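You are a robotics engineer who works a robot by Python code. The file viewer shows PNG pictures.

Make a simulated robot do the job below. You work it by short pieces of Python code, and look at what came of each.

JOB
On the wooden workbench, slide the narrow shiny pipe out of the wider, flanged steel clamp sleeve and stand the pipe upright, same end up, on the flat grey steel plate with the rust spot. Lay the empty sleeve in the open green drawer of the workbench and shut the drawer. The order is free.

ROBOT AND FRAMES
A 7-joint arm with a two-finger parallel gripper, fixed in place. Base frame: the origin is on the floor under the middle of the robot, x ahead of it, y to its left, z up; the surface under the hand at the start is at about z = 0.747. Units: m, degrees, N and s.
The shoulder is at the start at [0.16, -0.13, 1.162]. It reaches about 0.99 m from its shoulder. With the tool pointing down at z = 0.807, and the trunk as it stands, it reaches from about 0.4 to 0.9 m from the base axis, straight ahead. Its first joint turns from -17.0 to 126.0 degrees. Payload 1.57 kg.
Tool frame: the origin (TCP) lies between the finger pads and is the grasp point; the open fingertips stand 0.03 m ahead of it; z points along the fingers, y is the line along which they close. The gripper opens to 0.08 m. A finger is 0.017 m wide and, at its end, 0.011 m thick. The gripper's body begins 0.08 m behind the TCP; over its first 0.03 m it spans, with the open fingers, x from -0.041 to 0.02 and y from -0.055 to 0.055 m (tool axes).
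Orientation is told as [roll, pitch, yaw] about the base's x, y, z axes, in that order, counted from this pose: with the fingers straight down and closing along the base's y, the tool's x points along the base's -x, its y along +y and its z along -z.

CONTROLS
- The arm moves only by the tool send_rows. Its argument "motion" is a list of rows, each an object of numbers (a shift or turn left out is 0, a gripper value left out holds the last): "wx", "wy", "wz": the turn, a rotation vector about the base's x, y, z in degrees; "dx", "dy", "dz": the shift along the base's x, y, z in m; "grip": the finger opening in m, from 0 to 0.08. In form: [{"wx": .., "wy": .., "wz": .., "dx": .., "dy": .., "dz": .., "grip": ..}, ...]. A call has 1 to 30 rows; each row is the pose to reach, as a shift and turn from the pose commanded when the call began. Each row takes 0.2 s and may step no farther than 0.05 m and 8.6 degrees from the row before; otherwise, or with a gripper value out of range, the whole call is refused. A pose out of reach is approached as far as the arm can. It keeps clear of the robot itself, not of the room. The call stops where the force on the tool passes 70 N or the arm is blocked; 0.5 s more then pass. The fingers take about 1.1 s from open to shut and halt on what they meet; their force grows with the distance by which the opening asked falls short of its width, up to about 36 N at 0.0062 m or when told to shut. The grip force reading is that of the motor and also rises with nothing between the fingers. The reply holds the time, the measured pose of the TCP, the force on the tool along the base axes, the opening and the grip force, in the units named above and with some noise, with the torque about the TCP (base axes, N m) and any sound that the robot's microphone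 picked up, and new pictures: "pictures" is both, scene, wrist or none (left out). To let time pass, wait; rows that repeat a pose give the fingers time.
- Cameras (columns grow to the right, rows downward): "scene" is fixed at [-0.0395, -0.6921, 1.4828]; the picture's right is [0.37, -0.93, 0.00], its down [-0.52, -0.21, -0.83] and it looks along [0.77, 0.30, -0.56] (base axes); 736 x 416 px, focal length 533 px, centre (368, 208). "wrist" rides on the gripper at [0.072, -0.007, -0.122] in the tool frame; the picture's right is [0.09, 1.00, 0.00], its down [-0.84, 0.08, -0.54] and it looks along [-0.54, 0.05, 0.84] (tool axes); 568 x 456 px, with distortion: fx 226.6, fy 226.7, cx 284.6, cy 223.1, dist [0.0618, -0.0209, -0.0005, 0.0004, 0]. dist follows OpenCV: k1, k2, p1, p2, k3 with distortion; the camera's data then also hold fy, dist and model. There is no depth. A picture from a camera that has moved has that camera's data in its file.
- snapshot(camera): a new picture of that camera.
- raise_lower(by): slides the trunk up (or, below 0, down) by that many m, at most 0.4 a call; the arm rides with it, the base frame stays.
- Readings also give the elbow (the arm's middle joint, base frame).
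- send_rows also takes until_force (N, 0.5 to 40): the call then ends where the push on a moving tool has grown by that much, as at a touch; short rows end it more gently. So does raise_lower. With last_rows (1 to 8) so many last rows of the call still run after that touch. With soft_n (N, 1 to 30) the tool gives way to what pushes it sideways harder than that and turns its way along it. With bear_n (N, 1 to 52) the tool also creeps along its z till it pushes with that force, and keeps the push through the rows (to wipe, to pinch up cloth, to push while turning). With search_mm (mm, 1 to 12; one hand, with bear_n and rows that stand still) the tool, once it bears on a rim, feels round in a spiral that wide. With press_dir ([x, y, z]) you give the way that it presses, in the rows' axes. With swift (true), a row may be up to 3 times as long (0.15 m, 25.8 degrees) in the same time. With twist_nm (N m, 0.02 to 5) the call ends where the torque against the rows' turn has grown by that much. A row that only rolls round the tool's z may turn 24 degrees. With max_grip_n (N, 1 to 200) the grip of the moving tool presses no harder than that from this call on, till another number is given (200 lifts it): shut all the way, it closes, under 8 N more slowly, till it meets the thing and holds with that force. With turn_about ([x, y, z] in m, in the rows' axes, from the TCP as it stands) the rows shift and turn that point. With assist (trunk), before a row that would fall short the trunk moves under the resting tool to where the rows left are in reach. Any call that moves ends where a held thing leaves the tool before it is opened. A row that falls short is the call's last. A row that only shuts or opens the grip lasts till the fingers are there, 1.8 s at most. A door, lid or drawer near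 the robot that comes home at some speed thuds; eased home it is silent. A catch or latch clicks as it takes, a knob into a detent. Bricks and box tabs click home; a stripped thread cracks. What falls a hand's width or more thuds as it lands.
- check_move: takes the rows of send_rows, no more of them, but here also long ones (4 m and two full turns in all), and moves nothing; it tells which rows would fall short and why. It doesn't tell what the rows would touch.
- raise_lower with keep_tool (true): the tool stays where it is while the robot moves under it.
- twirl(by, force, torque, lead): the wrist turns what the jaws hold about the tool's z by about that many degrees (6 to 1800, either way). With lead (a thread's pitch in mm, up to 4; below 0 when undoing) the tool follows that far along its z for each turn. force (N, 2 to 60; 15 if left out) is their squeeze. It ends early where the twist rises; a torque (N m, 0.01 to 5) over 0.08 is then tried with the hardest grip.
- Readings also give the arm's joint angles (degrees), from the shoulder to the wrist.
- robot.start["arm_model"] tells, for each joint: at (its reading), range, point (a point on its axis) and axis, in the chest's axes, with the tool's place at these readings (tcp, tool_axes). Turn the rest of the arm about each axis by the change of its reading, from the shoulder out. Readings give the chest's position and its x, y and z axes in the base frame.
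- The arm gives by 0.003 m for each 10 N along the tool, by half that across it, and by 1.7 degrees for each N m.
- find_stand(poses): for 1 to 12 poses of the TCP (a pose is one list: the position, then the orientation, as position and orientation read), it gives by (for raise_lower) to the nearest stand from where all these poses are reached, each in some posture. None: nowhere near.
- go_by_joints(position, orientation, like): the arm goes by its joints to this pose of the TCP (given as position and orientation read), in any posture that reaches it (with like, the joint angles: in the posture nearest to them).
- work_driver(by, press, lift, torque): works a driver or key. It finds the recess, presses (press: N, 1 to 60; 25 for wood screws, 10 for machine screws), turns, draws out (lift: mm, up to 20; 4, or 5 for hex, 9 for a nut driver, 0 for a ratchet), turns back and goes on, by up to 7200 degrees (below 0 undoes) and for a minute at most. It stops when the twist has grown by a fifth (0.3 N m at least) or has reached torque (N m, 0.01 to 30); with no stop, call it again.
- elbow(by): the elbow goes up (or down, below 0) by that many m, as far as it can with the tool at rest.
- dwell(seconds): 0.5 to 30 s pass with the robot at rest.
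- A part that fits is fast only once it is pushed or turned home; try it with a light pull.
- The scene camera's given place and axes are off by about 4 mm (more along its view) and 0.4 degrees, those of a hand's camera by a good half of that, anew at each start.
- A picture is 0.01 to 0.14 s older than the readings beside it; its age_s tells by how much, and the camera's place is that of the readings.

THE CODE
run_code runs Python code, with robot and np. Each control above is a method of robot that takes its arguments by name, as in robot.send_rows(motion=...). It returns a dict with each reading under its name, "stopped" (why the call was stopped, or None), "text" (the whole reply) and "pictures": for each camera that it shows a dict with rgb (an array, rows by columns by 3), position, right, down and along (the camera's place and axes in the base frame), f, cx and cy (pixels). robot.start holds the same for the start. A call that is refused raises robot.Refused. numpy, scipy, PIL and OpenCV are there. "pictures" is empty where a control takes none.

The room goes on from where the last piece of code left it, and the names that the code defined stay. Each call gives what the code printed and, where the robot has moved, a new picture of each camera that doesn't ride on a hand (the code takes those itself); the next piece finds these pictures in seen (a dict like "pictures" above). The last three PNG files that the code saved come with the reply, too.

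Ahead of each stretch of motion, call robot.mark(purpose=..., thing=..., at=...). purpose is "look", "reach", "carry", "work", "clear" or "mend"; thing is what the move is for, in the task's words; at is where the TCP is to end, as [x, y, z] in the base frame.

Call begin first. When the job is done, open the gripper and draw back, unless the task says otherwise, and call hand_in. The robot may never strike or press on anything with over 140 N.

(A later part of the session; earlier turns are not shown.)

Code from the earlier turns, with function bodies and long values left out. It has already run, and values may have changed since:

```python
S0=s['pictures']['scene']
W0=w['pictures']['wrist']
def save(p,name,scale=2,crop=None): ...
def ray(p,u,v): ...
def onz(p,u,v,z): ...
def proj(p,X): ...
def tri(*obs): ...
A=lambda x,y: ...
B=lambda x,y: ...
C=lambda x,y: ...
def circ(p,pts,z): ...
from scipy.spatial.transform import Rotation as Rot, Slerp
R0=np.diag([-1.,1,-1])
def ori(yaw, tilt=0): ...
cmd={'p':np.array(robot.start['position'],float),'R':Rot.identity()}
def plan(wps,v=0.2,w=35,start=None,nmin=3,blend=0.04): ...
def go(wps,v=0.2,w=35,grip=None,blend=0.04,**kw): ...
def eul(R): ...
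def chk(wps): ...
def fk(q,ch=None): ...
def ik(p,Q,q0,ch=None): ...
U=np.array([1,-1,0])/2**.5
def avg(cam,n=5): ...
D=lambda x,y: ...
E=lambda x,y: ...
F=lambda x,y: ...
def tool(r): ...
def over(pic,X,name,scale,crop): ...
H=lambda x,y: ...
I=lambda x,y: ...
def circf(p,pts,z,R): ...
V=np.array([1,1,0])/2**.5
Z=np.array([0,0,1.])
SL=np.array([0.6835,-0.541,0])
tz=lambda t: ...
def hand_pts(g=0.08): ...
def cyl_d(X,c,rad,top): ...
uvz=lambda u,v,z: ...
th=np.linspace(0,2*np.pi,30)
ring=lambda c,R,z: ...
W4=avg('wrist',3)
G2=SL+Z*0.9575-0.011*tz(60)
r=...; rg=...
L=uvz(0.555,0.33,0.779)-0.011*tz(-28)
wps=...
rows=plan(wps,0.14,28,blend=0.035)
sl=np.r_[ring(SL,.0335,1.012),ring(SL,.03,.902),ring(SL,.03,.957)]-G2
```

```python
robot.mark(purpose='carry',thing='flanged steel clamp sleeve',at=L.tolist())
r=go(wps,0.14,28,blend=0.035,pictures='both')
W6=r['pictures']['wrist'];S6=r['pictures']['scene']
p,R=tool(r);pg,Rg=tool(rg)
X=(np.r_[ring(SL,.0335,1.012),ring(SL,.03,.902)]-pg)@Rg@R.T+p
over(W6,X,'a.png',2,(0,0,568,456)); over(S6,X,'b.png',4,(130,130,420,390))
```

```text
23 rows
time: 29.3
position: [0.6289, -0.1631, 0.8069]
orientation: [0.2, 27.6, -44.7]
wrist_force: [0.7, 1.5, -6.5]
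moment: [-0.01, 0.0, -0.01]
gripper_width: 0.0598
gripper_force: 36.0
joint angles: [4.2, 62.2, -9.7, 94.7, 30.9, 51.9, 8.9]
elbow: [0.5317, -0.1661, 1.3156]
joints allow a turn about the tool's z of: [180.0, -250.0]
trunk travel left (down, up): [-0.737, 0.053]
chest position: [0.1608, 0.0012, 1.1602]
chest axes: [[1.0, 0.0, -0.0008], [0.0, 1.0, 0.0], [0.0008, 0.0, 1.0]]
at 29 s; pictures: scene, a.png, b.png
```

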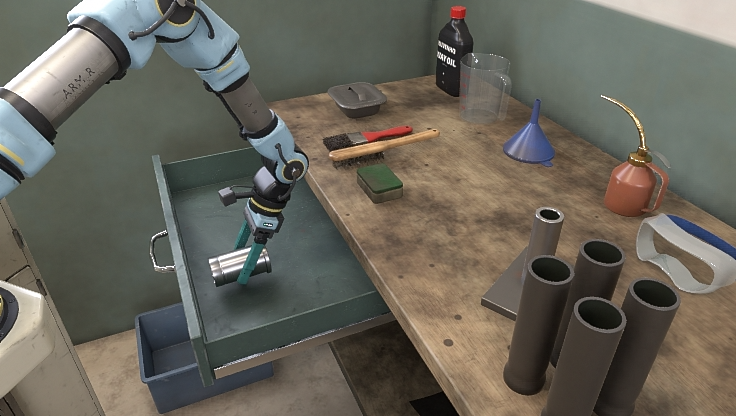

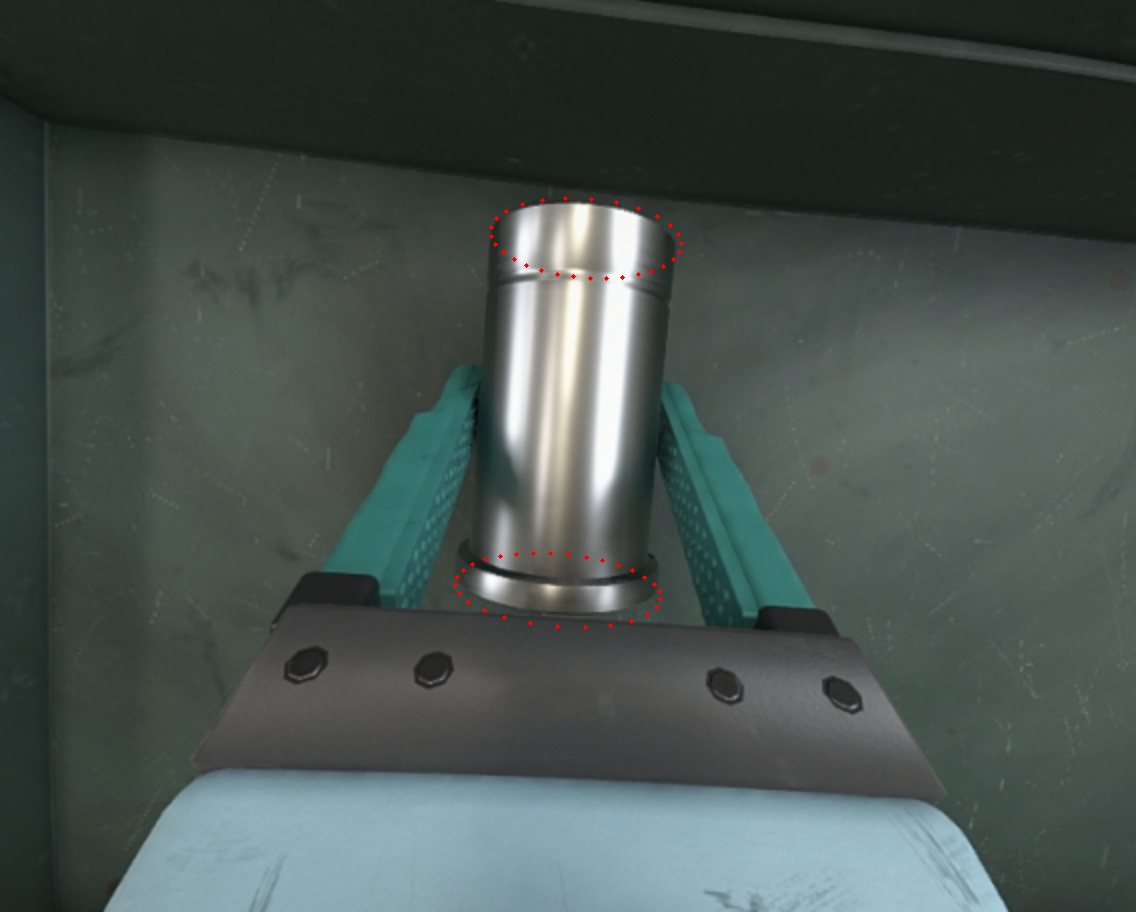

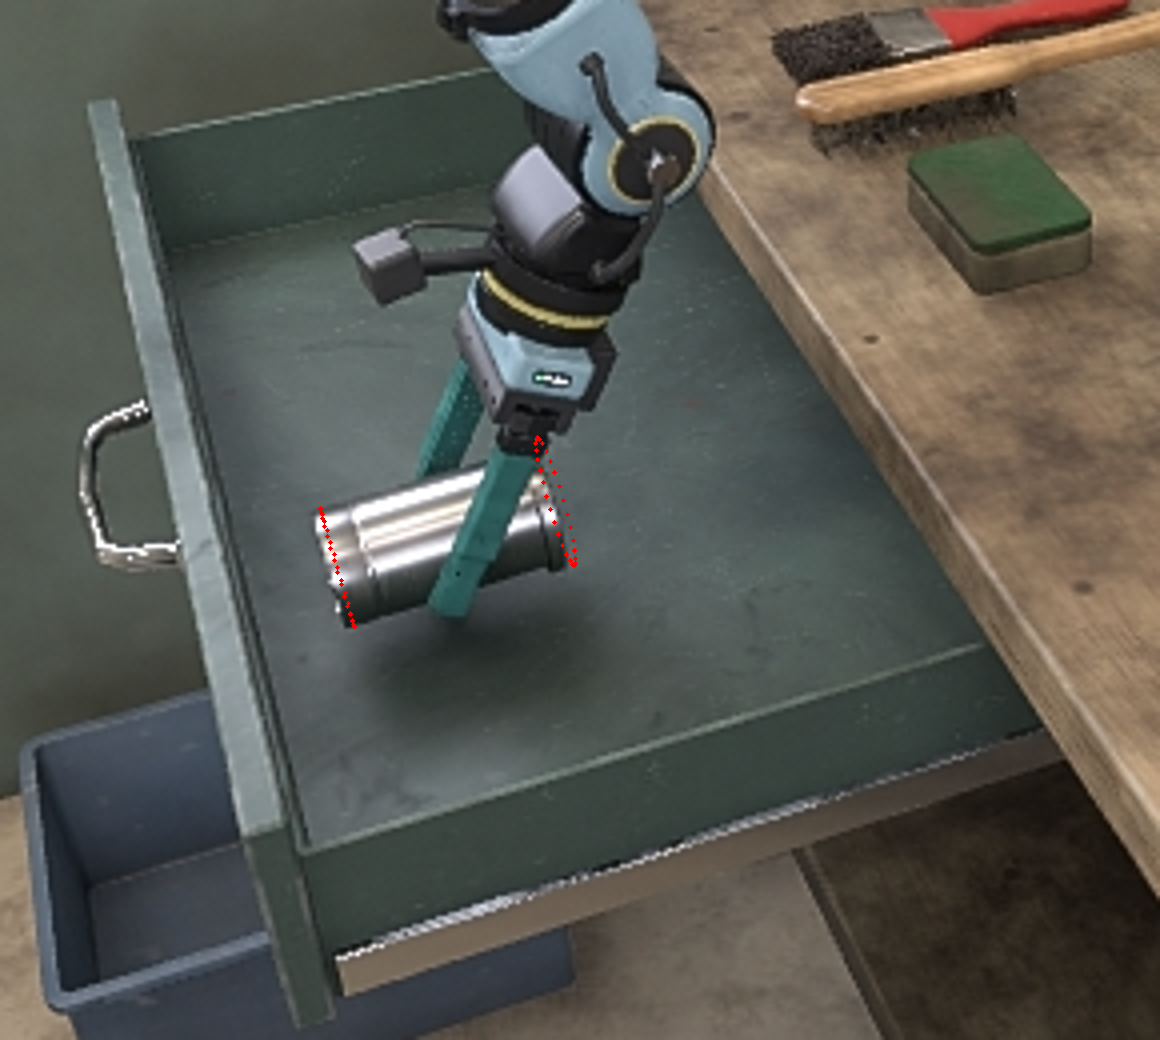

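```python
r=go([(L-0.008*Z,ori(-45,-28))],v=0.018,until_force=8)
```

```text
11 rows
time: 31.6
position: [0.6295, -0.1623, 0.7896]
orientation: [0.3, 27.8, -44.6]
wrist_force: [-0.8, -0.5, -6.7]
moment: [-0.04, -0.07, 0.01]
gripper_width: 0.0598
gripper_force: 35.8
joint angles: [4.0, 64.4, -9.9, 93.5, 32.0, 51.2, 7.9]
elbow: [0.5389, -0.162, 1.3022]
joints allow a turn about the tool's z of: [180.0, -250.0]
trunk travel left (down, up): [-0.737, 0.053]
chest position: [0.1607, 0.0012, 1.1602]
chest axes: [[1.0, 0.0, -0.0008], [0.0, 1.0, 0.0], [0.0008, 0.0, 1.0]]
stopped in row 9: the force on the tool changed by as much as was asked; the commanded pose now lies on the row's line, as far along as the tool got
at 32 s; pictures: scene
```

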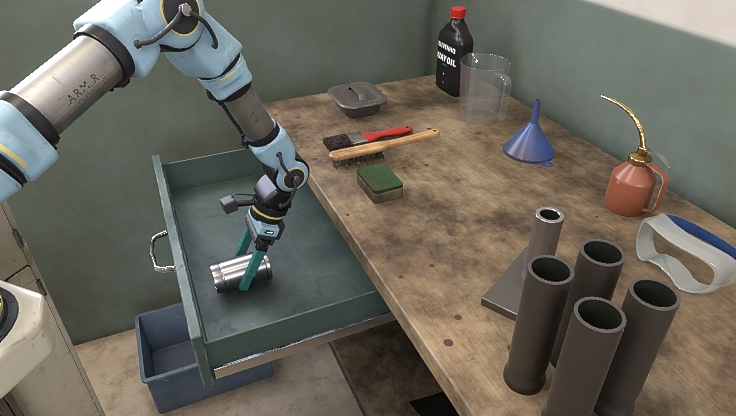

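```python
r=robot.send_rows(motion=[{'dz':-0.001},{'dz':-0.002}]);print(r['text'])
cmd['p']=np.array([L[0],L[1],0.7876]);cmd['R']=ori(-45,-28)
if r['wrist_force'][2]>-4.5:
    robot.mark(purpose='clear',thing='flanged steel clamp sleeve',at=cmd['p'].tolist())
    r=robot.send_rows(motion=[{'grip':0.08}],pictures='both');print(r['text'])
    W7=r['pictures']['wrist'];save(W7,'a.png',1.5)
save(W0,'b.png',8,(260,0,370,120));save(S0,'c.png',12,(135,215,200,290))
```

```text
time: 32.1
position: [0.6297, -0.1621, 0.7895]
orientation: [0.2, 27.8, -44.6]
wrist_force: [-1.2, 0.2, 1.9]
moment: [0.13, 0.2, 0.09]
gripper_width: 0.0598
gripper_force: 36.0
joint angles: [3.9, 64.5, -10.0, 93.4, 32.0, 51.3, 8.0]
elbow: [0.5389, -0.162, 1.3022]
joints allow a turn about the tool's z of: [180.0, -250.0]
trunk travel left (down, up): [-0.737, 0.053]
chest position: [0.1606, 0.0013, 1.1604]
chest axes: [[1.0, 0.0, -0.0006], [0.0, 1.0, -0.0001], [0.0006, 0.0001, 1.0]]
time: 33.1
position: [0.6297, -0.1622, 0.79]
orientation: [0.0, 27.6, -44.6]
wrist_force: [0.0, -0.3, -0.4]
mean force: [0.11, -0.01, -1.72]
moment: [-0.02, -0.03, 0.0]
gripper_width: 0.08
gripper_force: 0.0
joint angles: [4.0, 64.4, -9.9, 93.5, 32.0, 51.2, 8.1]
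elbow: [0.5389, -0.162, 1.3022]
joints allow a turn about the tool's z of: [180.0, -250.0]
trunk travel left (down, up): [-0.737, 0.053]
chest position: [0.1606, 0.0013, 1.1603]
chest axes: [[1.0, 0.0, -0.0007], [0.0, 1.0, -0.0001], [0.0007, 0.0001, 1.0]]
at 33 s; pictures: scene, a.png, b.png, c.png
```

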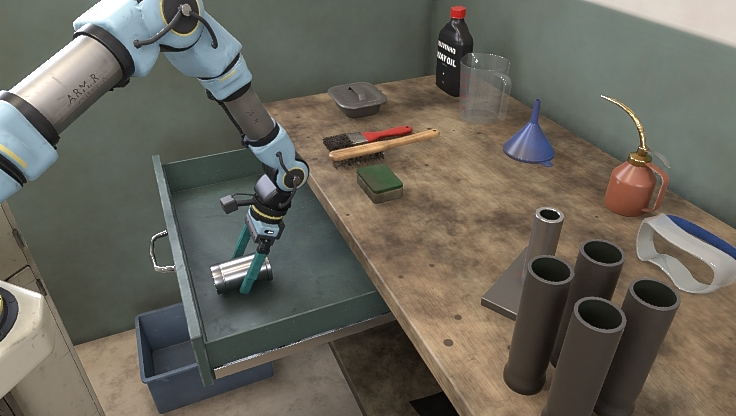

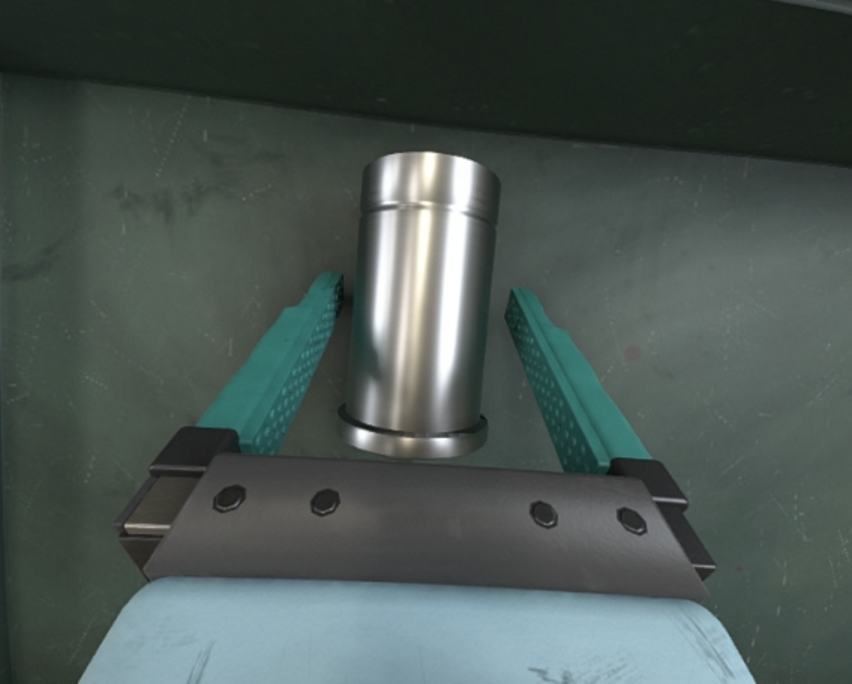

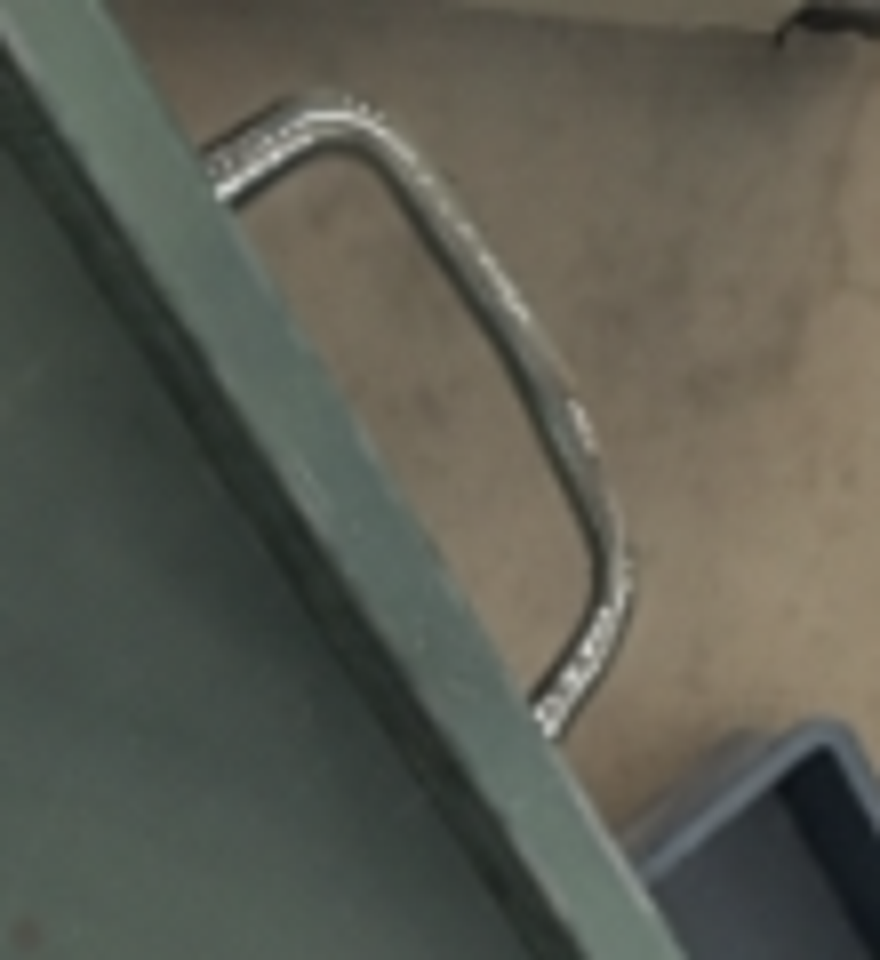

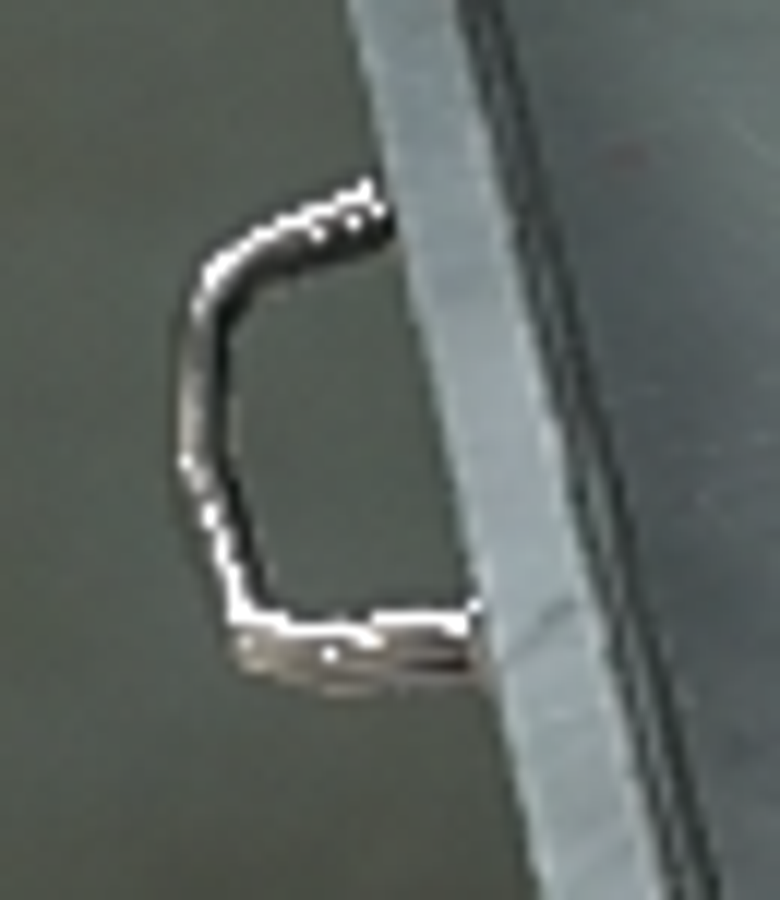

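```python
J=lambda x,y:(260+x/8-.5,y/8-.5);K_=lambda x,y:(135+x/12-.5,215+y/12-.5)
uv=lambda x:np.round([x@U,x@V,x[2]],4)
for a,b in [((215,290),(615,595)),((250,640),(335,120)),((205,450),(520,330))]:
    X,e=tri((S0,*K_(*a)),(W0,*J(*b)));print(uv(X),e)
t=38
wps=[(uvz(0.56,0.33,0.87),ori(-45,-22)),(uvz(0.50,0.365,0.925),ori(-45,0)),(uvz(0.375,0.42,0.915),ori(-45,28)),(uvz(0.34,0.43,0.85),ori(-45,t)),(uvz(0.345,0.43,0.80),ori(-45,t))]
rows=plan(wps,0.16,32,blend=0.03);print(len(rows),robot.check_move(motion=rows)['text'])
print(chk(wps+[(uvz(u_,0.43,0.80),ori(-45,t)) for u_ in (0.45,0.55,0.65,0.75)]))
q=np.array(r['joint angles'])
for w_ in rows:
    p=cmd['p']+[w_['dx'],w_['dy'],w_['dz']];dR=Rot.from_rotvec([w_['wx'],w_['wy'],w_['wz']],degrees=True);R=(dR*cmd['R']).as_matrix()@R0
    X=hand_pts(.08)@R.T+p
    q,e=ik(p,dR*cmd['R'],q)
    print(uv(p),np.round([np.hypot(np.maximum(abs(X@U-.447)-.013,0),np.maximum(X[:,2]-.856,0)).min(),np.hypot(np.maximum(abs(X@U-.41)-.027,0),np.maximum(X[:,2]-.803,0)).min()],3),q.round(),round(e,1))
```

```text
[0.4022 0.4835 0.7957] [0.0022579130567463106, 0.002257913056746339]
[0.4018 0.377  0.7996] [0.004784401095210276, 0.004784401095210345]
[0.3955 0.4293 0.8018] [0.0005828160170356563, 0.0005828160170356559]
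18 every row is in reach
every row is in reach
[0.5602 0.33   0.7926] [0.079 0.102] [  4.  64. -10.  94.  32.  51.   8.] 0.0
[0.5601 0.33   0.8075] [0.079 0.102] [  3.  62. -11.  95.  32.  51.   9.] 0.0
[0.5601 0.33   0.8321] [0.08  0.103] [  2.  58. -11.  98.  31.  50.   9.] 0.0
[0.5577 0.3314 0.8606] [0.079 0.107] [  0.  54. -13. 102.  31.  49.  10.] 0.0
[0.547  0.3376 0.8816] [0.07  0.107] [ -3.  49. -14. 106.  31.  44.  12.] 0.0
[0.5304 0.3473 0.8971] [0.058 0.103] [ -8.  45. -15. 112.  31.  37.  15.] 0.0
[0.5136 0.3571 0.9124] [0.05  0.104] [-15.  41. -17. 116.  30.  31.  19.] 0.0
[0.4932 0.3676 0.9218] [0.044 0.101] [-15.  37. -11. 121.  16.  23.  37.] 0.0
[0.4675 0.3793 0.9224] [0.036 0.092] [-15.  36.  -4. 124. -14.  17.  70.] 0.1
[0.44   0.3914 0.9202] [0.033 0.086] [-15.  36.   4. 127. -52.  19. 113.] 0.1
[0.4126 0.4035 0.918 ] [0.036 0.084] [-15.  37.  13. 128. -74.  27. 140.] 0.0
[0.3864 0.4148 0.9135] [0.044 0.08 ] [-15.  40.  21. 128. -82.  39. 153.] 0.0
[0.3663 0.4224 0.8973] [0.049 0.065] [-15.  46.  28. 127. -88.  49. 162.] 0.0
[0.3516 0.4267 0.8713] [0.058 0.044] [-15.  54.  32. 126. -93.  59. 169.] 0.0
[0.3433 0.4294 0.8432] [0.066 0.026] [-10.  64.  40. 123. -99.  72. 172.] 0.1
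[0.3431 0.43   0.8194] [0.066 0.015] [  -6.   72.   45.  122. -104.   80.  172.] 0.0
[0.3445 0.43   0.8048] [0.064 0.013] [  -5.   75.   45.  121. -107.   82.  172.] 0.0
[0.345 0.43  0.8  ] [0.064 0.013] [  -5.   75.   46.  120. -107.   82.  172.] 0.0
at 33 s; pictures: scene
```

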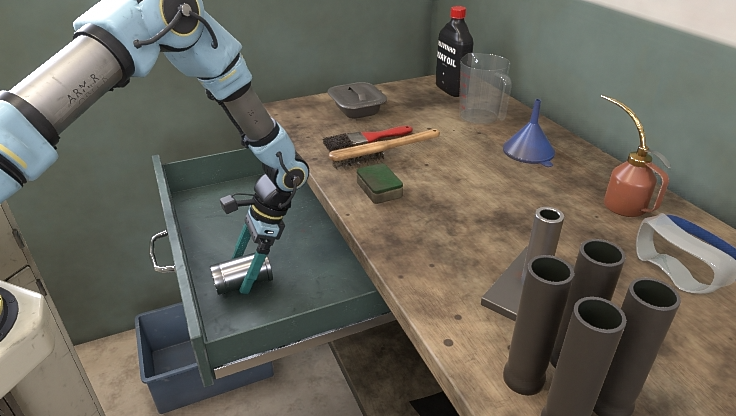

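```python
def o2(t,roll): return ori(-45,t)*Rot.from_euler('z',roll,degrees=True)
def push_pose(ub,t,zb=0.799):
    # bar centre (ub,zb) touches the fingers' side 0.02 behind the tips
    n=U*np.cos(np.radians(t))+Z*np.sin(np.radians(t))
    return uvz(ub,0.43,zb)-n*(0.0085+0.005)-0.010*tz(t)
for t0,roll in [(0,0),(8,0),(15,0)]:
    wps=[(uvz(0.56,0.33,0.87),o2(-25,0)),(uvz(0.50,0.365,0.92),o2(-16,roll*.4)),(uvz(0.385,0.42,0.915),o2(t0-5,roll)),(uvz(0.355,0.43,0.86),o2(t0,roll)),(push_pose(0.378,t0),o2(t0,roll))]
    wp2=[(push_pose(u_,t_),o2(t_,roll)) for u_,t_ in ((0.42,t0),(0.5,t0+(36-t0)/3),(0.58,t0+(36-t0)*2/3),(0.66,36),(0.75,36))]
    print(t0,roll,chk(wps+wp2))
    q=np.array(r['joint angles'])
    for a,b in wps+wp2:
        q,e=ik(a,b,q);print('  ',uv(a),q.round(),round(e,1),fk(q)[2][3].round(2))
```

```text
0 0 every row is in reach
   [0.56 0.33 0.87] [  2.  54. -12. 100.  30.  53.  11.] 0.0 [ 0.51 -0.15  1.37]
   [0.5   0.365 0.92 ] [-10.  43. -14. 111.  30.  43.  18.] 0.0 [ 0.46 -0.09  1.43]
   [0.385 0.42  0.915] [-15.  38.   4. 121.   5.  24.  59.] 0.1 [ 0.43 -0.06  1.46]
   [0.355 0.43  0.86 ] [-15.  45.  12. 122. -32.  16.  99.] 0.1 [ 0.46 -0.04  1.42]
   [0.3645 0.43   0.809 ] [-15.  52.  10. 119. -42.  12. 108.] 0.0 [ 0.49 -0.03  1.38]
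   [0.4065 0.43   0.809 ] [ -8.  54.  13. 116. -43.  15. 102.] 0.0 [ 0.5  -0.07  1.37]
   [0.4847 0.43   0.806 ] [-15.  54.   0. 113. -57.  13. 116.] 0.0 [ 0.5  -0.04  1.36]
   [0.5636 0.43   0.8026] [-15.  58.  -4. 108. -86.  17. 142.] 0.1 [ 0.51 -0.04  1.34]
   [0.6432 0.43   0.7992] [ -13.   63.   -7.  102. -103.   24.  156.] 0.0 [ 0.53 -0.05  1.31]
   [0.7332 0.43   0.7992] [ -5.  66.  -6.  89. -92.  21. 136.] 0.0 [ 0.54 -0.1   1.29]
8 0 every row is in reach
   [0.56 0.33 0.87] [  2.  54. -12. 100.  30.  53.  11.] 0.0 [ 0.51 -0.15  1.37]
   [0.5   0.365 0.92 ] [-10.  43. -14. 111.  30.  43.  18.] 0.0 [ 0.46 -0.09  1.43]
   [0.385 0.42  0.915] [-15.  37.   9. 123. -23.  20.  89.] 0.1 [ 0.42 -0.05  1.46]
   [0.355 0.43  0.86 ] [-15.  46.  16. 123. -65.  21. 134.] 0.1 [ 0.46 -0.04  1.42]
   [0.3632 0.43   0.807 ] [-15.  53.  15. 121. -79.  20. 146.] 0.0 [ 0.49 -0.03  1.37]
   [0.4052 0.43   0.807 ] [ -9.  54.  16. 118. -76.  21. 138.] 0.0 [ 0.5  -0.06  1.37]
   [0.4841 0.43   0.8045] [-10.  55.   9. 114. -86.  23. 143.] 0.0 [ 0.51 -0.06  1.36]
   [0.5634 0.43   0.8019] [ -9.  58.   4. 109. -96.  26. 149.] 0.0 [ 0.52 -0.07  1.34]
   [0.6432 0.43   0.7992] [  -8.   62.    0.  102. -104.   29.  153.] 0.0 [ 0.53 -0.08  1.31]
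   [0.7332 0.43   0.7992] [ -1.  66.   0.  89. -95.  25. 135.] 0.0 [ 0.55 -0.12  1.29]
15 0 every row is in reach
   [0.56 0.33 0.87] [  2.  54. -12. 100.  30.  53.  11.] 0.0 [ 0.51 -0.15  1.37]
   [0.5   0.365 0.92 ] [-10.  43. -14. 111.  30.  43.  18.] 0.0 [ 0.46 -0.09  1.43]
   [0.385 0.42  0.915] [-15.  37.  13. 125. -50.  23. 117.] 0.2 [ 0.42 -0.05  1.46]
   [0.355 0.43  0.86 ] [-15.  47.  21. 124. -79.  30. 150.] 0.0 [ 0.47 -0.03  1.41]
   [0.3624 0.43   0.8052] [-15.  55.  19. 121. -91.  30. 160.] 0.0 [ 0.5  -0.03  1.36]
   [0.4044 0.43   0.8052] [-11.  55.  18. 119. -90.  28. 154.] 0.0 [ 0.5  -0.05  1.36]
   [0.4837 0.43   0.8032] [ -9.  57.  13. 115. -95.  30. 153.] 0.0 [ 0.51 -0.07  1.35]
   [0.5633 0.43   0.8012] [  -7.   59.    8.  109. -100.   31.  152.] 0.0 [ 0.52 -0.08  1.34]
   [0.6432 0.43   0.7992] [  -5.   62.    4.  102. -105.   32.  152.] 0.0 [ 0.53 -0.1   1.31]
   [0.7332 0.43   0.7992] [  2.  66.   4.  89. -97.  28. 135.] 0.0 [ 0.55 -0.14  1.29]
at 33 s; pictures: scene
```

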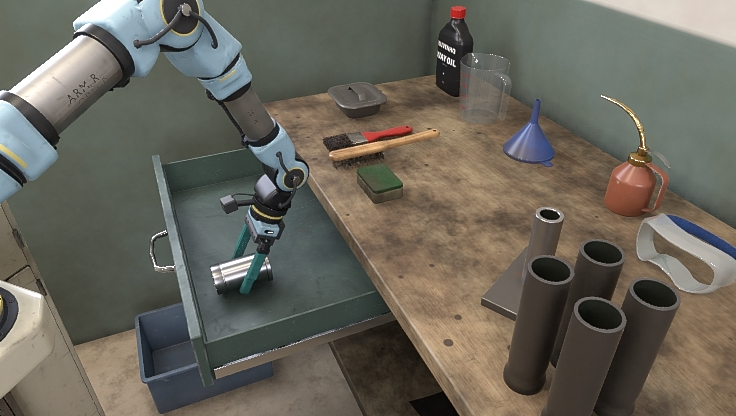

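```python
def pp(ub,Q,vb=0.43,zb=0.799):
    z=Q.apply([0,0,-1.]);n=np.cross(z,V);n/=np.linalg.norm(n);n*=np.sign(n@U)
    hw=abs(n@Q.apply([1,0,0]))*.0085+abs(n@Q.apply([0,1,0]))*.011
    return uvz(ub,vb,zb)-n*(hw+0.005)-0.012*z
def sim(wps,v,w,q,start=None):
    p0,Q0=start or (cmd['p'],cmd['R']);out=[]
    for w_ in plan(wps,v,w,start=start,blend=0.03):
        p=p0+[w_['dx'],w_['dy'],w_['dz']];Q=Rot.from_rotvec([w_['wx'],w_['wy'],w_['wz']],degrees=True)*Q0
        q,e=ik(p,Q,q);out.append((p,Q,q,e))
    return out
for (y1,t1),(y2,t2) in [((15,42),(-15,52)),((5,45),(-10,50)),((0,50),(0,50))]:
    Q1,Q2=ori(y1,t1),ori(y2,t2)
    wps=[(uvz(0.56,0.33,0.86),ori(-45,-25)),(uvz(0.51,0.36,0.92),ori(-20,-8)),(uvz(0.385,0.41,0.915),ori(y1+5,t1-15)),(pp(0.365,Q1)+0.05*Z,Q1),(pp(0.375,Q1),Q1)]
    o=sim(wps,0.16,35,np.array(r['joint angles']))
    o+=sim([(pp(0.74,Q2),Q2)],0.2,35,o[-1][2],start=wps[-1])
    print(y1,t1,chk(wps+[(pp(0.74,Q2),Q2)]))
    for p,Q,q,e in o[::2]: print('  ',uv(p),q.round(),round(e,1))
```

```text
15 42 would fall short: row 4, 5 (row 4: the arm would meet the robot's body; short by 0.022 m and 4.0 degrees; another posture of the arm reaches the last pose; with assist the robot looks for a place from which the rows are in reach)
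   [0.5602 0.33   0.7926] [  4.  64. -10.  94.  32.  51.   8.] 0.0
   [0.56   0.33   0.8322] [  3.  59. -11.  97.  31.  52.   9.] 0.0
   [0.5478 0.3373 0.8746] [ -1.  51. -12. 103.  28.  48.   8.] 0.0
   [0.5255 0.3507 0.9014] [ -7.  45. -13. 109.  24.  41.   5.] 0.0
   [0.5002 0.3639 0.9191] [-12.  40. -12. 116.  20.  31.   2.] 0.0
   [0.4684 0.3766 0.9183] [-13.  36.  -6. 124.  20.  17.  -4.] 0.0
   [0.4365 0.3894 0.9171] [-11.  34.   1. 132.  17.   1.  -8.] 0.0
   [0.4046 0.4021 0.9158] [-11.  34.   7. 138.  13. -14. -10.] 0.0
   [0.3725 0.4139 0.8951] [-15.  40.   9. 143.  12. -36. -10.] 0.0
   [0.3483 0.4223 0.8426] [-15.  56.  15. 143.  17. -62. -11.] 0.0
   [0.3528 0.423  0.8049] [-15.  63.  14. 140.  15. -66. -10.] 0.0
   [0.3597 0.4231 0.8001] [-14.  64.  14. 139.  14. -66. -10.] 0.0
   [0.4066 0.4234 0.7993] [-10.  64.  12. 136.  12. -64.  -9.] 0.0
   [0.4813 0.4238 0.798 ] [ -5.  63.   9. 131.  10. -61.  -8.] 0.0
   [0.5562 0.4243 0.7968] [ -0.  64.   6. 124.  10. -56.  -7.] 0.0
   [0.6311 0.4247 0.7955] [  3.  65.   5. 116.  10. -51.  -6.] 0.0
   [0.6974 0.4251 0.7944] [  6.  67.   3. 107.  12. -46.  -6.] 0.0
   [0.7206 0.4253 0.794 ] [  6.  68.   3. 104.  13. -44.  -6.] 0.0
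5 45 would fall short: row 4, 5 (row 4: the arm would meet the robot's body; short by 0.045 m and 9.0 degrees; another posture of the arm reaches the last pose; with assist the robot looks for a place from which the rows are in reach)
   [0.5602 0.33   0.7928] [  4.  64. -10.  94.  32.  51.   8.] 0.0
   [0.56   0.33   0.8338] [  3.  58. -11.  97.  31.  52.   9.] 0.0
   [0.5468 0.3379 0.8758] [ -2.  51. -12. 103.  28.  48.   8.] 0.0
   [0.5241 0.3515 0.9031] [ -8.  45. -13. 110.  23.  40.   5.] 0.0
   [0.4964 0.3654 0.9193] [-13.  39. -12. 117.  20.  29.   2.] 0.0
   [0.4609 0.3796 0.918 ] [-15.  35.  -7. 127.  20.  11.  -1.] 0.0
   [0.4253 0.3939 0.9166] [-15.  34.   1. 135.  24.  -8.  -9.] 0.1
   [0.3899 0.4079 0.912 ] [-15.  36.   9. 142.  23. -28. -11.] 0.0
   [0.3573 0.4191 0.8692] [-15.  51.  18. 144.  29. -58. -10.] 0.0
   [0.3499 0.4235 0.8172] [-15.  64.  20. 140.  27. -73.  -9.] 0.0
   [0.3539 0.4235 0.7974] [-15.  67.  19. 138.  26. -73.  -8.] 0.0
   [0.3774 0.4236 0.7973] [-13.  67.  17. 137.  24. -72.  -9.] 0.0
   [0.4438 0.4238 0.7968] [ -7.  65.  14. 133.  18. -67.  -9.] 0.0
   [0.5186 0.4241 0.7962] [ -1.  64.  10. 128.  14. -60.  -9.] 0.0
   [0.5934 0.4243 0.7956] [  4.  64.   8. 120.  10. -54.  -9.] 0.0
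   [0.6679 0.4246 0.795 ] [  8.  65.   6. 111.   8. -47.  -8.] 0.0
   [0.7144 0.4247 0.7947] [ 10.  67.   6. 105.   7. -42.  -8.] 0.0
0 50 would fall short: row 4, 5, 6 (row 4: the arm would meet the robot's body; short by 0.065 m and 13.0 degrees; another posture of the arm reaches the last pose; with assist the robot looks for a place from which the rows are in reach)
   [0.5602 0.33   0.7929] [  4.  64. -10.  94.  32.  51.   8.] 0.0
   [0.56   0.33   0.8348] [  3.  58. -11.  97.  31.  52.   9.] 0.0
   [0.5461 0.3383 0.8767] [ -2.  51. -12. 103.  28.  48.   8.] 0.0
   [0.5231 0.3521 0.9042] [ -8.  44. -13. 110.  23.  40.   5.] 0.0
   [0.495  0.366  0.9194] [-14.  39. -12. 118.  21.  28.   3.] 0.0
   [0.46  0.38  0.918] [-15.  35.  -6. 129.  16.   8.   5.] 0.0
   [0.4249 0.394  0.9166] [-11.  34.   7. 137.  36. -15. -17.] 0.0
   [0.3901 0.4078 0.912 ] [-14.  38.  13. 143.  29. -38. -11.] 0.0
   [0.3582 0.419  0.8684] [-15.  55.  21. 144.  33. -68.  -8.] 0.0
   [0.3506 0.4235 0.8153] [-15.  69.  23. 138.  32. -82.  -8.] 0.0
   [0.3547 0.4235 0.7951] [-15.  72.  22. 136.  30. -82.  -7.] 0.0
   [0.378  0.4235 0.7951] [-13.  71.  20. 136.  27. -80.  -8.] 0.0
   [0.4441 0.4235 0.7951] [ -6.  68.  15. 133.  19. -73.  -9.] 0.0
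   [0.5187 0.4235 0.7951] [  0.  66.  10. 128.  10. -65.  -9.] 0.0
   [0.5934 0.4235 0.7951] [  6.  65.   8. 121.   3. -56.  -9.] 0.0
   [0.6677 0.4235 0.7951] [ 11.  66.   6. 112.  -4. -47.  -7.] 0.0
   [0.7139 0.4235 0.7951] [ 14.  67.   6. 105.  -8. -41.  -6.] 0.0
at 33 s; pictures: scene
```

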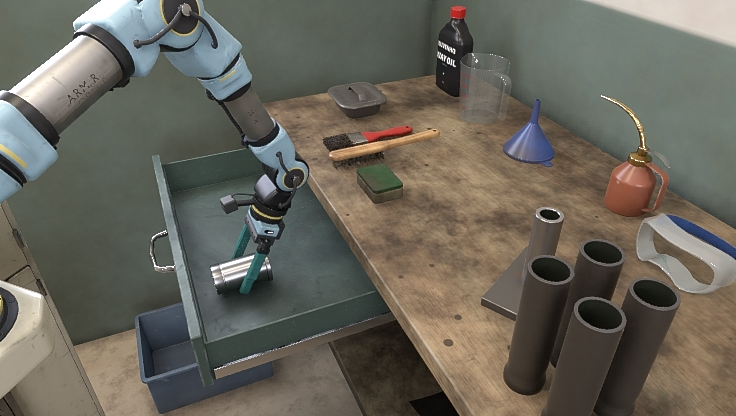

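```python
Q1,Q2=ori(15,22),ori(-15,52)
wps=[(uvz(0.56,0.33,0.87),ori(-45,-25)),(uvz(0.50,0.365,0.92),ori(-18,-10)),(uvz(0.385,0.41,0.915),ori(15,14)),(pp(0.368,Q1)+0.055*Z,Q1),(pp(0.378,Q1),Q1)]
o=sim(wps,0.16,33,np.array(r['joint angles']))
print(len(o),robot.check_move(motion=plan(wps,0.16,33,blend=0.03))['text'],chk(wps+[(pp(0.66,Q2),Q2),(pp(0.78,Q2),Q2)]))
for p,Q,q,e in o:
    X=hand_pts(.08)@(Q.as_matrix()@R0).T+p;X0=hand_pts(0)@(Q.as_matrix()@R0).T+p
    print(uv(p),np.round(eul(Q)),q.round(),np.round([np.hypot(np.maximum(abs(X@U-.447)-.013,0),np.maximum(X[:,2]-.856,0)).min(),np.hypot(np.maximum(abs(X0@U-.412)-.022,0),np.maximum(X0[:,2]-.806,0)).min()],3))
```

```text
21 every row is in reach every row is in reach
[0.5602 0.33   0.7927] [  0.  28. -45.] [  4.  64. -10.  94.  32.  51.   8.] [0.079 0.105]
[0.5601 0.33   0.8077] [  0.  27. -45.] [  4.  62. -10.  95.  32.  52.   9.] [0.079 0.105]
[0.5601 0.33   0.8326] [ -0.  26. -45.] [  3.  59. -11.  97.  31.  52.   9.] [0.079 0.105]
[0.5582 0.3311 0.8603] [  0.  25. -44.] [  2.  55. -12.  99.  30.  52.  10.] [0.077 0.108]
[0.5502 0.3357 0.8779] [  1.  23. -40.] [ -1.  52. -12. 102.  28.  51.   9.] [0.067 0.107]
[0.5379 0.3429 0.8884] [  1.  19. -35.] [ -3.  49. -12. 105.  26.  47.   7.] [0.052 0.102]
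[0.5255 0.3501 0.8988] [  1.  16. -29.] [ -6.  46. -12. 107.  24.  44.   6.] [0.04  0.098]
[0.5131 0.3574 0.9091] [  1.  13. -24.] [ -9.  44. -12. 110.  22.  41.   5.] [0.033 0.097]
[0.4995 0.3646 0.917 ] [  0.  10. -18.] [-12.  41. -12. 113.  20.  37.   4.] [0.034 0.096]
[0.483  0.3717 0.9193] [  1.   7. -13.] [-14.  39. -11. 116.  19.  32.   2.] [0.033 0.091]
[0.465  0.3787 0.9185] [ 1.  3. -8.] [-15.  38.  -9. 120.  17.  26.   0.] [0.033 0.085]
[0.4469 0.3858 0.9177] [ 2. -1. -3.] [-15.  36.  -5. 123.  14.  19.   1.] [0.031 0.082]
[0.4289 0.3928 0.9169] [ 2. -5.  2.] [-15.  35.  -2. 127.   7.  13.   4.] [0.029 0.08 ]
[0.4109 0.3999 0.9161] [ 1. -9.  7.] [-15.  35.   2. 130.  -9.   7.  18.] [0.028 0.079]
[0.3929 0.4069 0.9136] [  1. -12.  12.] [-15.  35.   5. 132. -74.   4.  81.] [0.026 0.076]
[0.3753 0.4142 0.9002] [  0. -16.  15.] [   1.   40.   28.  135. -113.   20.  115.] [0.019 0.063]
[0.3587 0.4213 0.8765] [  0. -20.  15.] [   4.   47.   34.  136. -126.   31.  127.] [0.022 0.044]
[0.3515 0.4254 0.8495] [  0. -22.  15.] [   4.   53.   35.  136. -133.   38.  132.] [0.029 0.027]
[0.3538 0.4261 0.8257] [ -0. -22.  15.] [   4.   58.   34.  134. -136.   40.  133.] [0.026 0.017]
[0.3564 0.4261 0.8112] [ -0. -22.  15.] [   5.   60.   34.  133. -138.   41.  133.] [0.024 0.014]
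[0.3573 0.4261 0.8064] [ -0. -22.  15.] [   5.   61.   34.  133. -139.   42.  134.] [0.023 0.014]
at 33 s; pictures: scene
```

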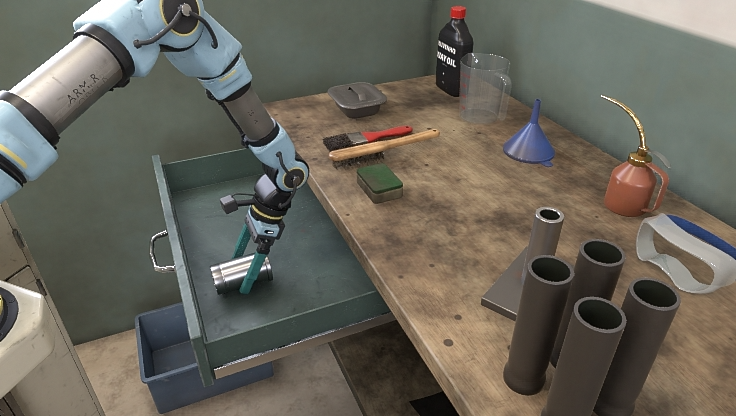

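```python
Q1=ori(18,25)
wps=[(uvz(0.56,0.33,0.865),ori(-45,-25)),(uvz(0.50,0.335,0.92),ori(-12,-2)),(uvz(0.385,0.385,0.92),ori(18,22)),(pp(0.365,Q1,0.42)+0.055*Z,Q1),(pp(0.378,Q1),Q1)]
o=sim(wps,0.16,35,np.array(r['joint angles']))
print(len(o),robot.check_move(motion=plan(wps,0.16,35,blend=0.03))['text'],chk(wps+[(pp(0.66,Q2),Q2),(pp(0.78,Q2),Q2)]))
o+=sim([(pp(0.66,Q2),Q2)],0.2,35,o[-1][2],start=wps[-1])
for p,Q,q,e in o:
    X=hand_pts(.08)@(Q.as_matrix()@R0).T+p;X0=hand_pts(0)@(Q.as_matrix()@R0).T+p
    print(uv(p),np.round(eul(Q)),q.round(),np.round([np.hypot(np.maximum(abs(X@U-.447)-.013,0),np.maximum(X[:,2]-.856,0)).min(),np.hypot(np.maximum(abs(X0@U-.412)-.022,0),np.maximum(X0[:,2]-.806,0)).min()],3))
```

```text
21 every row is in reach every row is in reach
[0.5602 0.33   0.793 ] [ -0.  28. -45.] [  4.  64. -10.  94.  32.  51.   8.] [0.079 0.105]
[0.5601 0.33   0.8088] [  0.  27. -45.] [  3.  62. -11.  95.  32.  52.   9.] [0.079 0.105]
[0.5601 0.33   0.8352] [  0.  26. -45.] [  3.  58. -11.  97.  31.  52.   9.] [0.079 0.105]
[0.5572 0.3302 0.8609] [  0.  24. -43.] [  1.  54. -12. 100.  30.  51.   9.] [0.076 0.107]
[0.549  0.3309 0.8751] [  1.  21. -39.] [ -1.  51. -12. 104.  28.  48.   7.] [0.065 0.105]
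[0.5386 0.3318 0.8846] [  2.  17. -33.] [ -3.  48. -12. 108.  26.  43.   4.] [0.052 0.101]
[0.5282 0.3327 0.8942] [  2.  13. -27.] [ -5.  45. -12. 112.  24.  38.   2.] [0.04  0.098]
[0.5178 0.3335 0.9037] [  1.   9. -22.] [ -7.  42. -12. 116.  22.  33.  -0.] [0.033 0.097]
[0.5072 0.3345 0.9131] [  1.   5. -16.] [ -9.  39. -12. 120.  20.  28.  -2.] [0.031 0.097]
[0.4927 0.3386 0.9189] [  1.   1. -10.] [-11.  36. -10. 124.  19.  22.  -4.] [0.034 0.095]
[0.473  0.3467 0.92  ] [ 1. -4. -5.] [-12.  35.  -7. 128.  18.  15.  -7.] [0.034 0.088]
[0.4521 0.3558 0.92  ] [ 2. -8.  0.] [-11.  33.  -3. 132.  18.   7.  -9.] [0.036 0.084]
[0.4313 0.3649 0.92  ] [  2. -12.   6.] [-11.  32.   1. 136.  16.  -0. -10.] [0.032 0.083]
[0.4104 0.374  0.92  ] [  1. -17.  11.] [-11.  32.   4. 139.  14.  -8. -11.] [0.032 0.083]
[0.3901 0.3835 0.9166] [  0. -21.  16.] [-13.  33.   6. 141.  13. -15. -12.] [0.029 0.079]
[0.372  0.3948 0.901 ] [  0. -23.  18.] [-15.  36.   7. 142.  14. -22. -12.] [0.02  0.064]
[0.3559 0.407  0.8769] [  0. -24.  18.] [-15.  42.  11. 141.  20. -28. -16.] [0.024 0.046]
[0.3492 0.4166 0.8503] [  0. -25.  18.] [-15.  47.  13. 139.  21. -32. -17.] [0.03 0.03]
[0.3526 0.4219 0.8259] [ -0. -25.  18.] [-15.  51.  13. 137.  20. -34. -17.] [0.027 0.018]
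[0.3562 0.4246 0.8109] [ -0. -25.  18.] [-14.  54.  13. 135.  19. -35. -17.] [0.023 0.015]
[0.3574 0.4255 0.806 ] [ -0. -25.  18.] [-14.  55.  12. 134.  19. -35. -17.] [0.022 0.014]
[0.363  0.4255 0.8058] [ -0. -26.  17.] [-14.  55.  12. 134.  19. -36. -16.] [0.016 0.008]
[0.3799 0.4255 0.805 ] [ -1. -27.  16.] [-13.  55.  12. 134.  18. -38. -16.] [0. 0.]
[0.408  0.4254 0.8038] [ -1. -30.  13.] [-11.  56.  11. 133.  17. -40. -15.] [0. 0.]
[0.4442 0.4254 0.8023] [ -2. -33.   9.] [ -8.  58.  10. 131.  17. -43. -13.] [0. 0.]
[0.4809 0.4254 0.8008] [ -2. -37.   5.] [ -6.  59.   9. 129.  16. -46. -12.] [0.    0.026]
[0.5175 0.4254 0.7992] [ -3. -40.   1.] [ -4.  60.   8. 127.  16. -48. -10.] [0.    0.018]
[0.5542 0.4253 0.7977] [ -2. -44.  -3.] [ -2.  62.   7. 123.  17. -50.  -9.] [0.    0.008]
[0.5904 0.4253 0.7961] [ -2. -47.  -8.] [ -0.  64.   6. 120.  17. -52.  -7.] [0.    0.012]
[0.6183 0.4253 0.7949] [ -1. -50. -12.] [  1.  65.   6. 117.  18. -53.  -6.] [0.009 0.035]
[0.6351 0.4253 0.7942] [ -0. -51. -14.] [  1.  66.   5. 115.  19. -54.  -6.] [0.023 0.049]
[0.6406 0.4253 0.794 ] [  0. -52. -15.] [  2.  66.   5. 114.  19. -54.  -6.] [0.028 0.054]
at 33 s; pictures: scene
```

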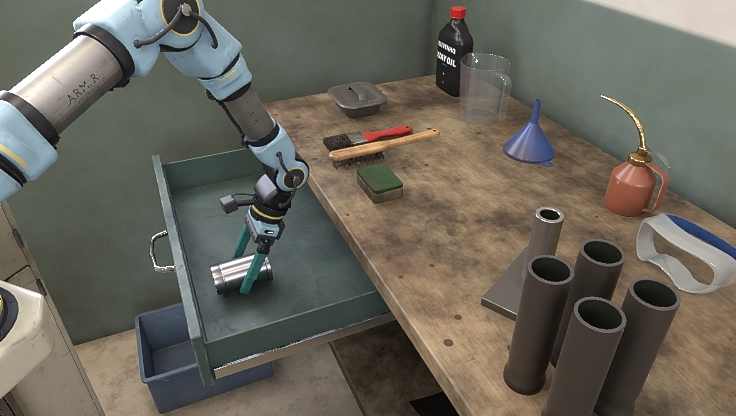

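```python
robot.mark(purpose='reach',thing='green drawer',at=wps[-1][0].tolist())
r=go(wps,0.16,35,grip=(0.0,0.3),blend=0.03,pictures='both')
W8=r['pictures']['wrist'];S8=r['pictures']['scene']
HB=np.array([uvz(0.3955,v_,0.799) for v_ in (0.40,0.43,0.46)])
over(W8,HB,'a.png',2,(0,0,568,456)); over(S8,HB,'b.png',4,(30,130,330,390))
```

```text
21 rows
time: 37.9
position: [0.552, 0.0473, 0.8065]
orientation: [-0.1, -25.0, 18.0]
wrist_force: [-0.5, -0.6, -0.2]
moment: [0.0, 0.04, 0.01]
gripper_width: 0.0002
gripper_force: 26.2
joint angles: [-3.9, 57.2, 23.2, 134.6, 27.8, -39.3, -31.5]
elbow: [0.5146, -0.0878, 1.3485]
joints allow a turn about the tool's z of: [220.0, -150.0]
trunk travel left (down, up): [-0.737, 0.053]
chest position: [0.1603, 0.0006, 1.161]
chest axes: [[1.0, 0.0, -0.0006], [0.0, 1.0, -0.0003], [0.0006, 0.0003, 1.0]]
at 38 s; pictures: scene, a.png, b.png
```

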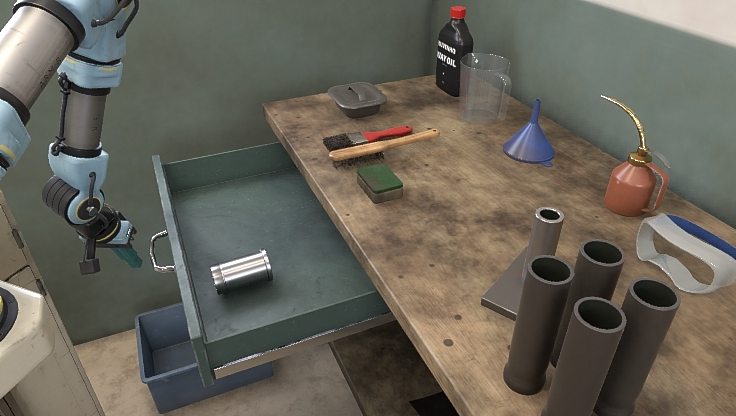

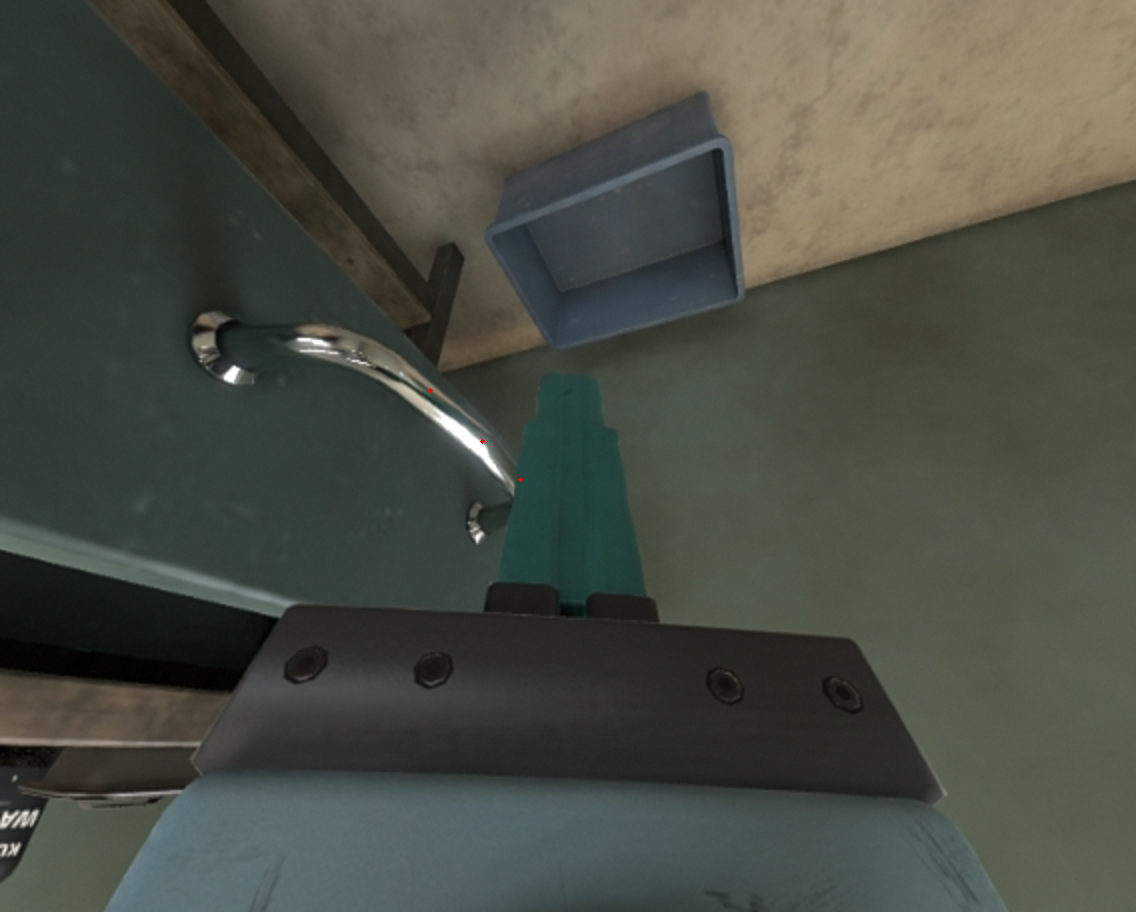

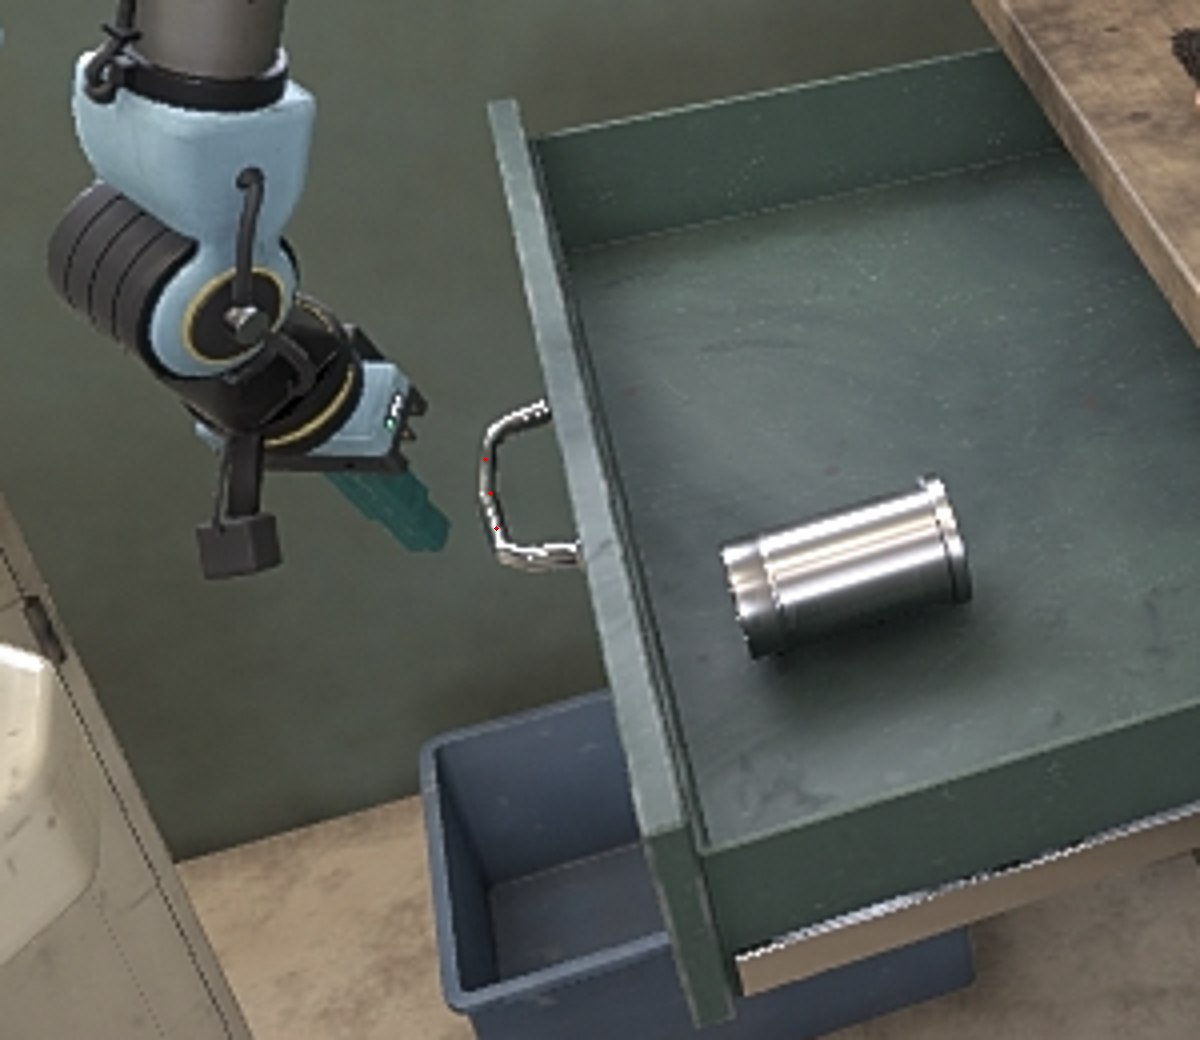

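```python
robot.mark(purpose='work',thing='green drawer',at=pp(0.72,Q2).tolist())
r=go([(pp(0.67,Q2),Q2)],v=0.07,pictures='both')
W9=r['pictures']['wrist'];S9=r['pictures']['scene']
save(W9,'a.png',2); save(S9,'b.png',4,(140,100,440,380))
```

```text
24 rows
time: 42.9
position: [0.759, -0.1575, 0.7916]
orientation: [-0.2, -52.0, -14.8]
wrist_force: [-2.5, 3.0, -1.2]
moment: [-0.02, 0.01, 0.0]
gripper_width: 0.0002
gripper_force: 26.1
joint angles: [12.8, 68.2, 17.0, 113.2, 19.9, -56.3, -18.8]
elbow: [0.5412, -0.2047, 1.2782]
joints allow a turn about the tool's z of: [170.0, -180.0]
trunk travel left (down, up): [-0.737, 0.053]
chest position: [0.1604, 0.0004, 1.1608]
chest axes: [[1.0, 0.0, -0.0006], [0.0, 1.0, -0.0002], [0.0006, 0.0002, 1.0]]
at 43 s; pictures: scene, a.png, b.png
```

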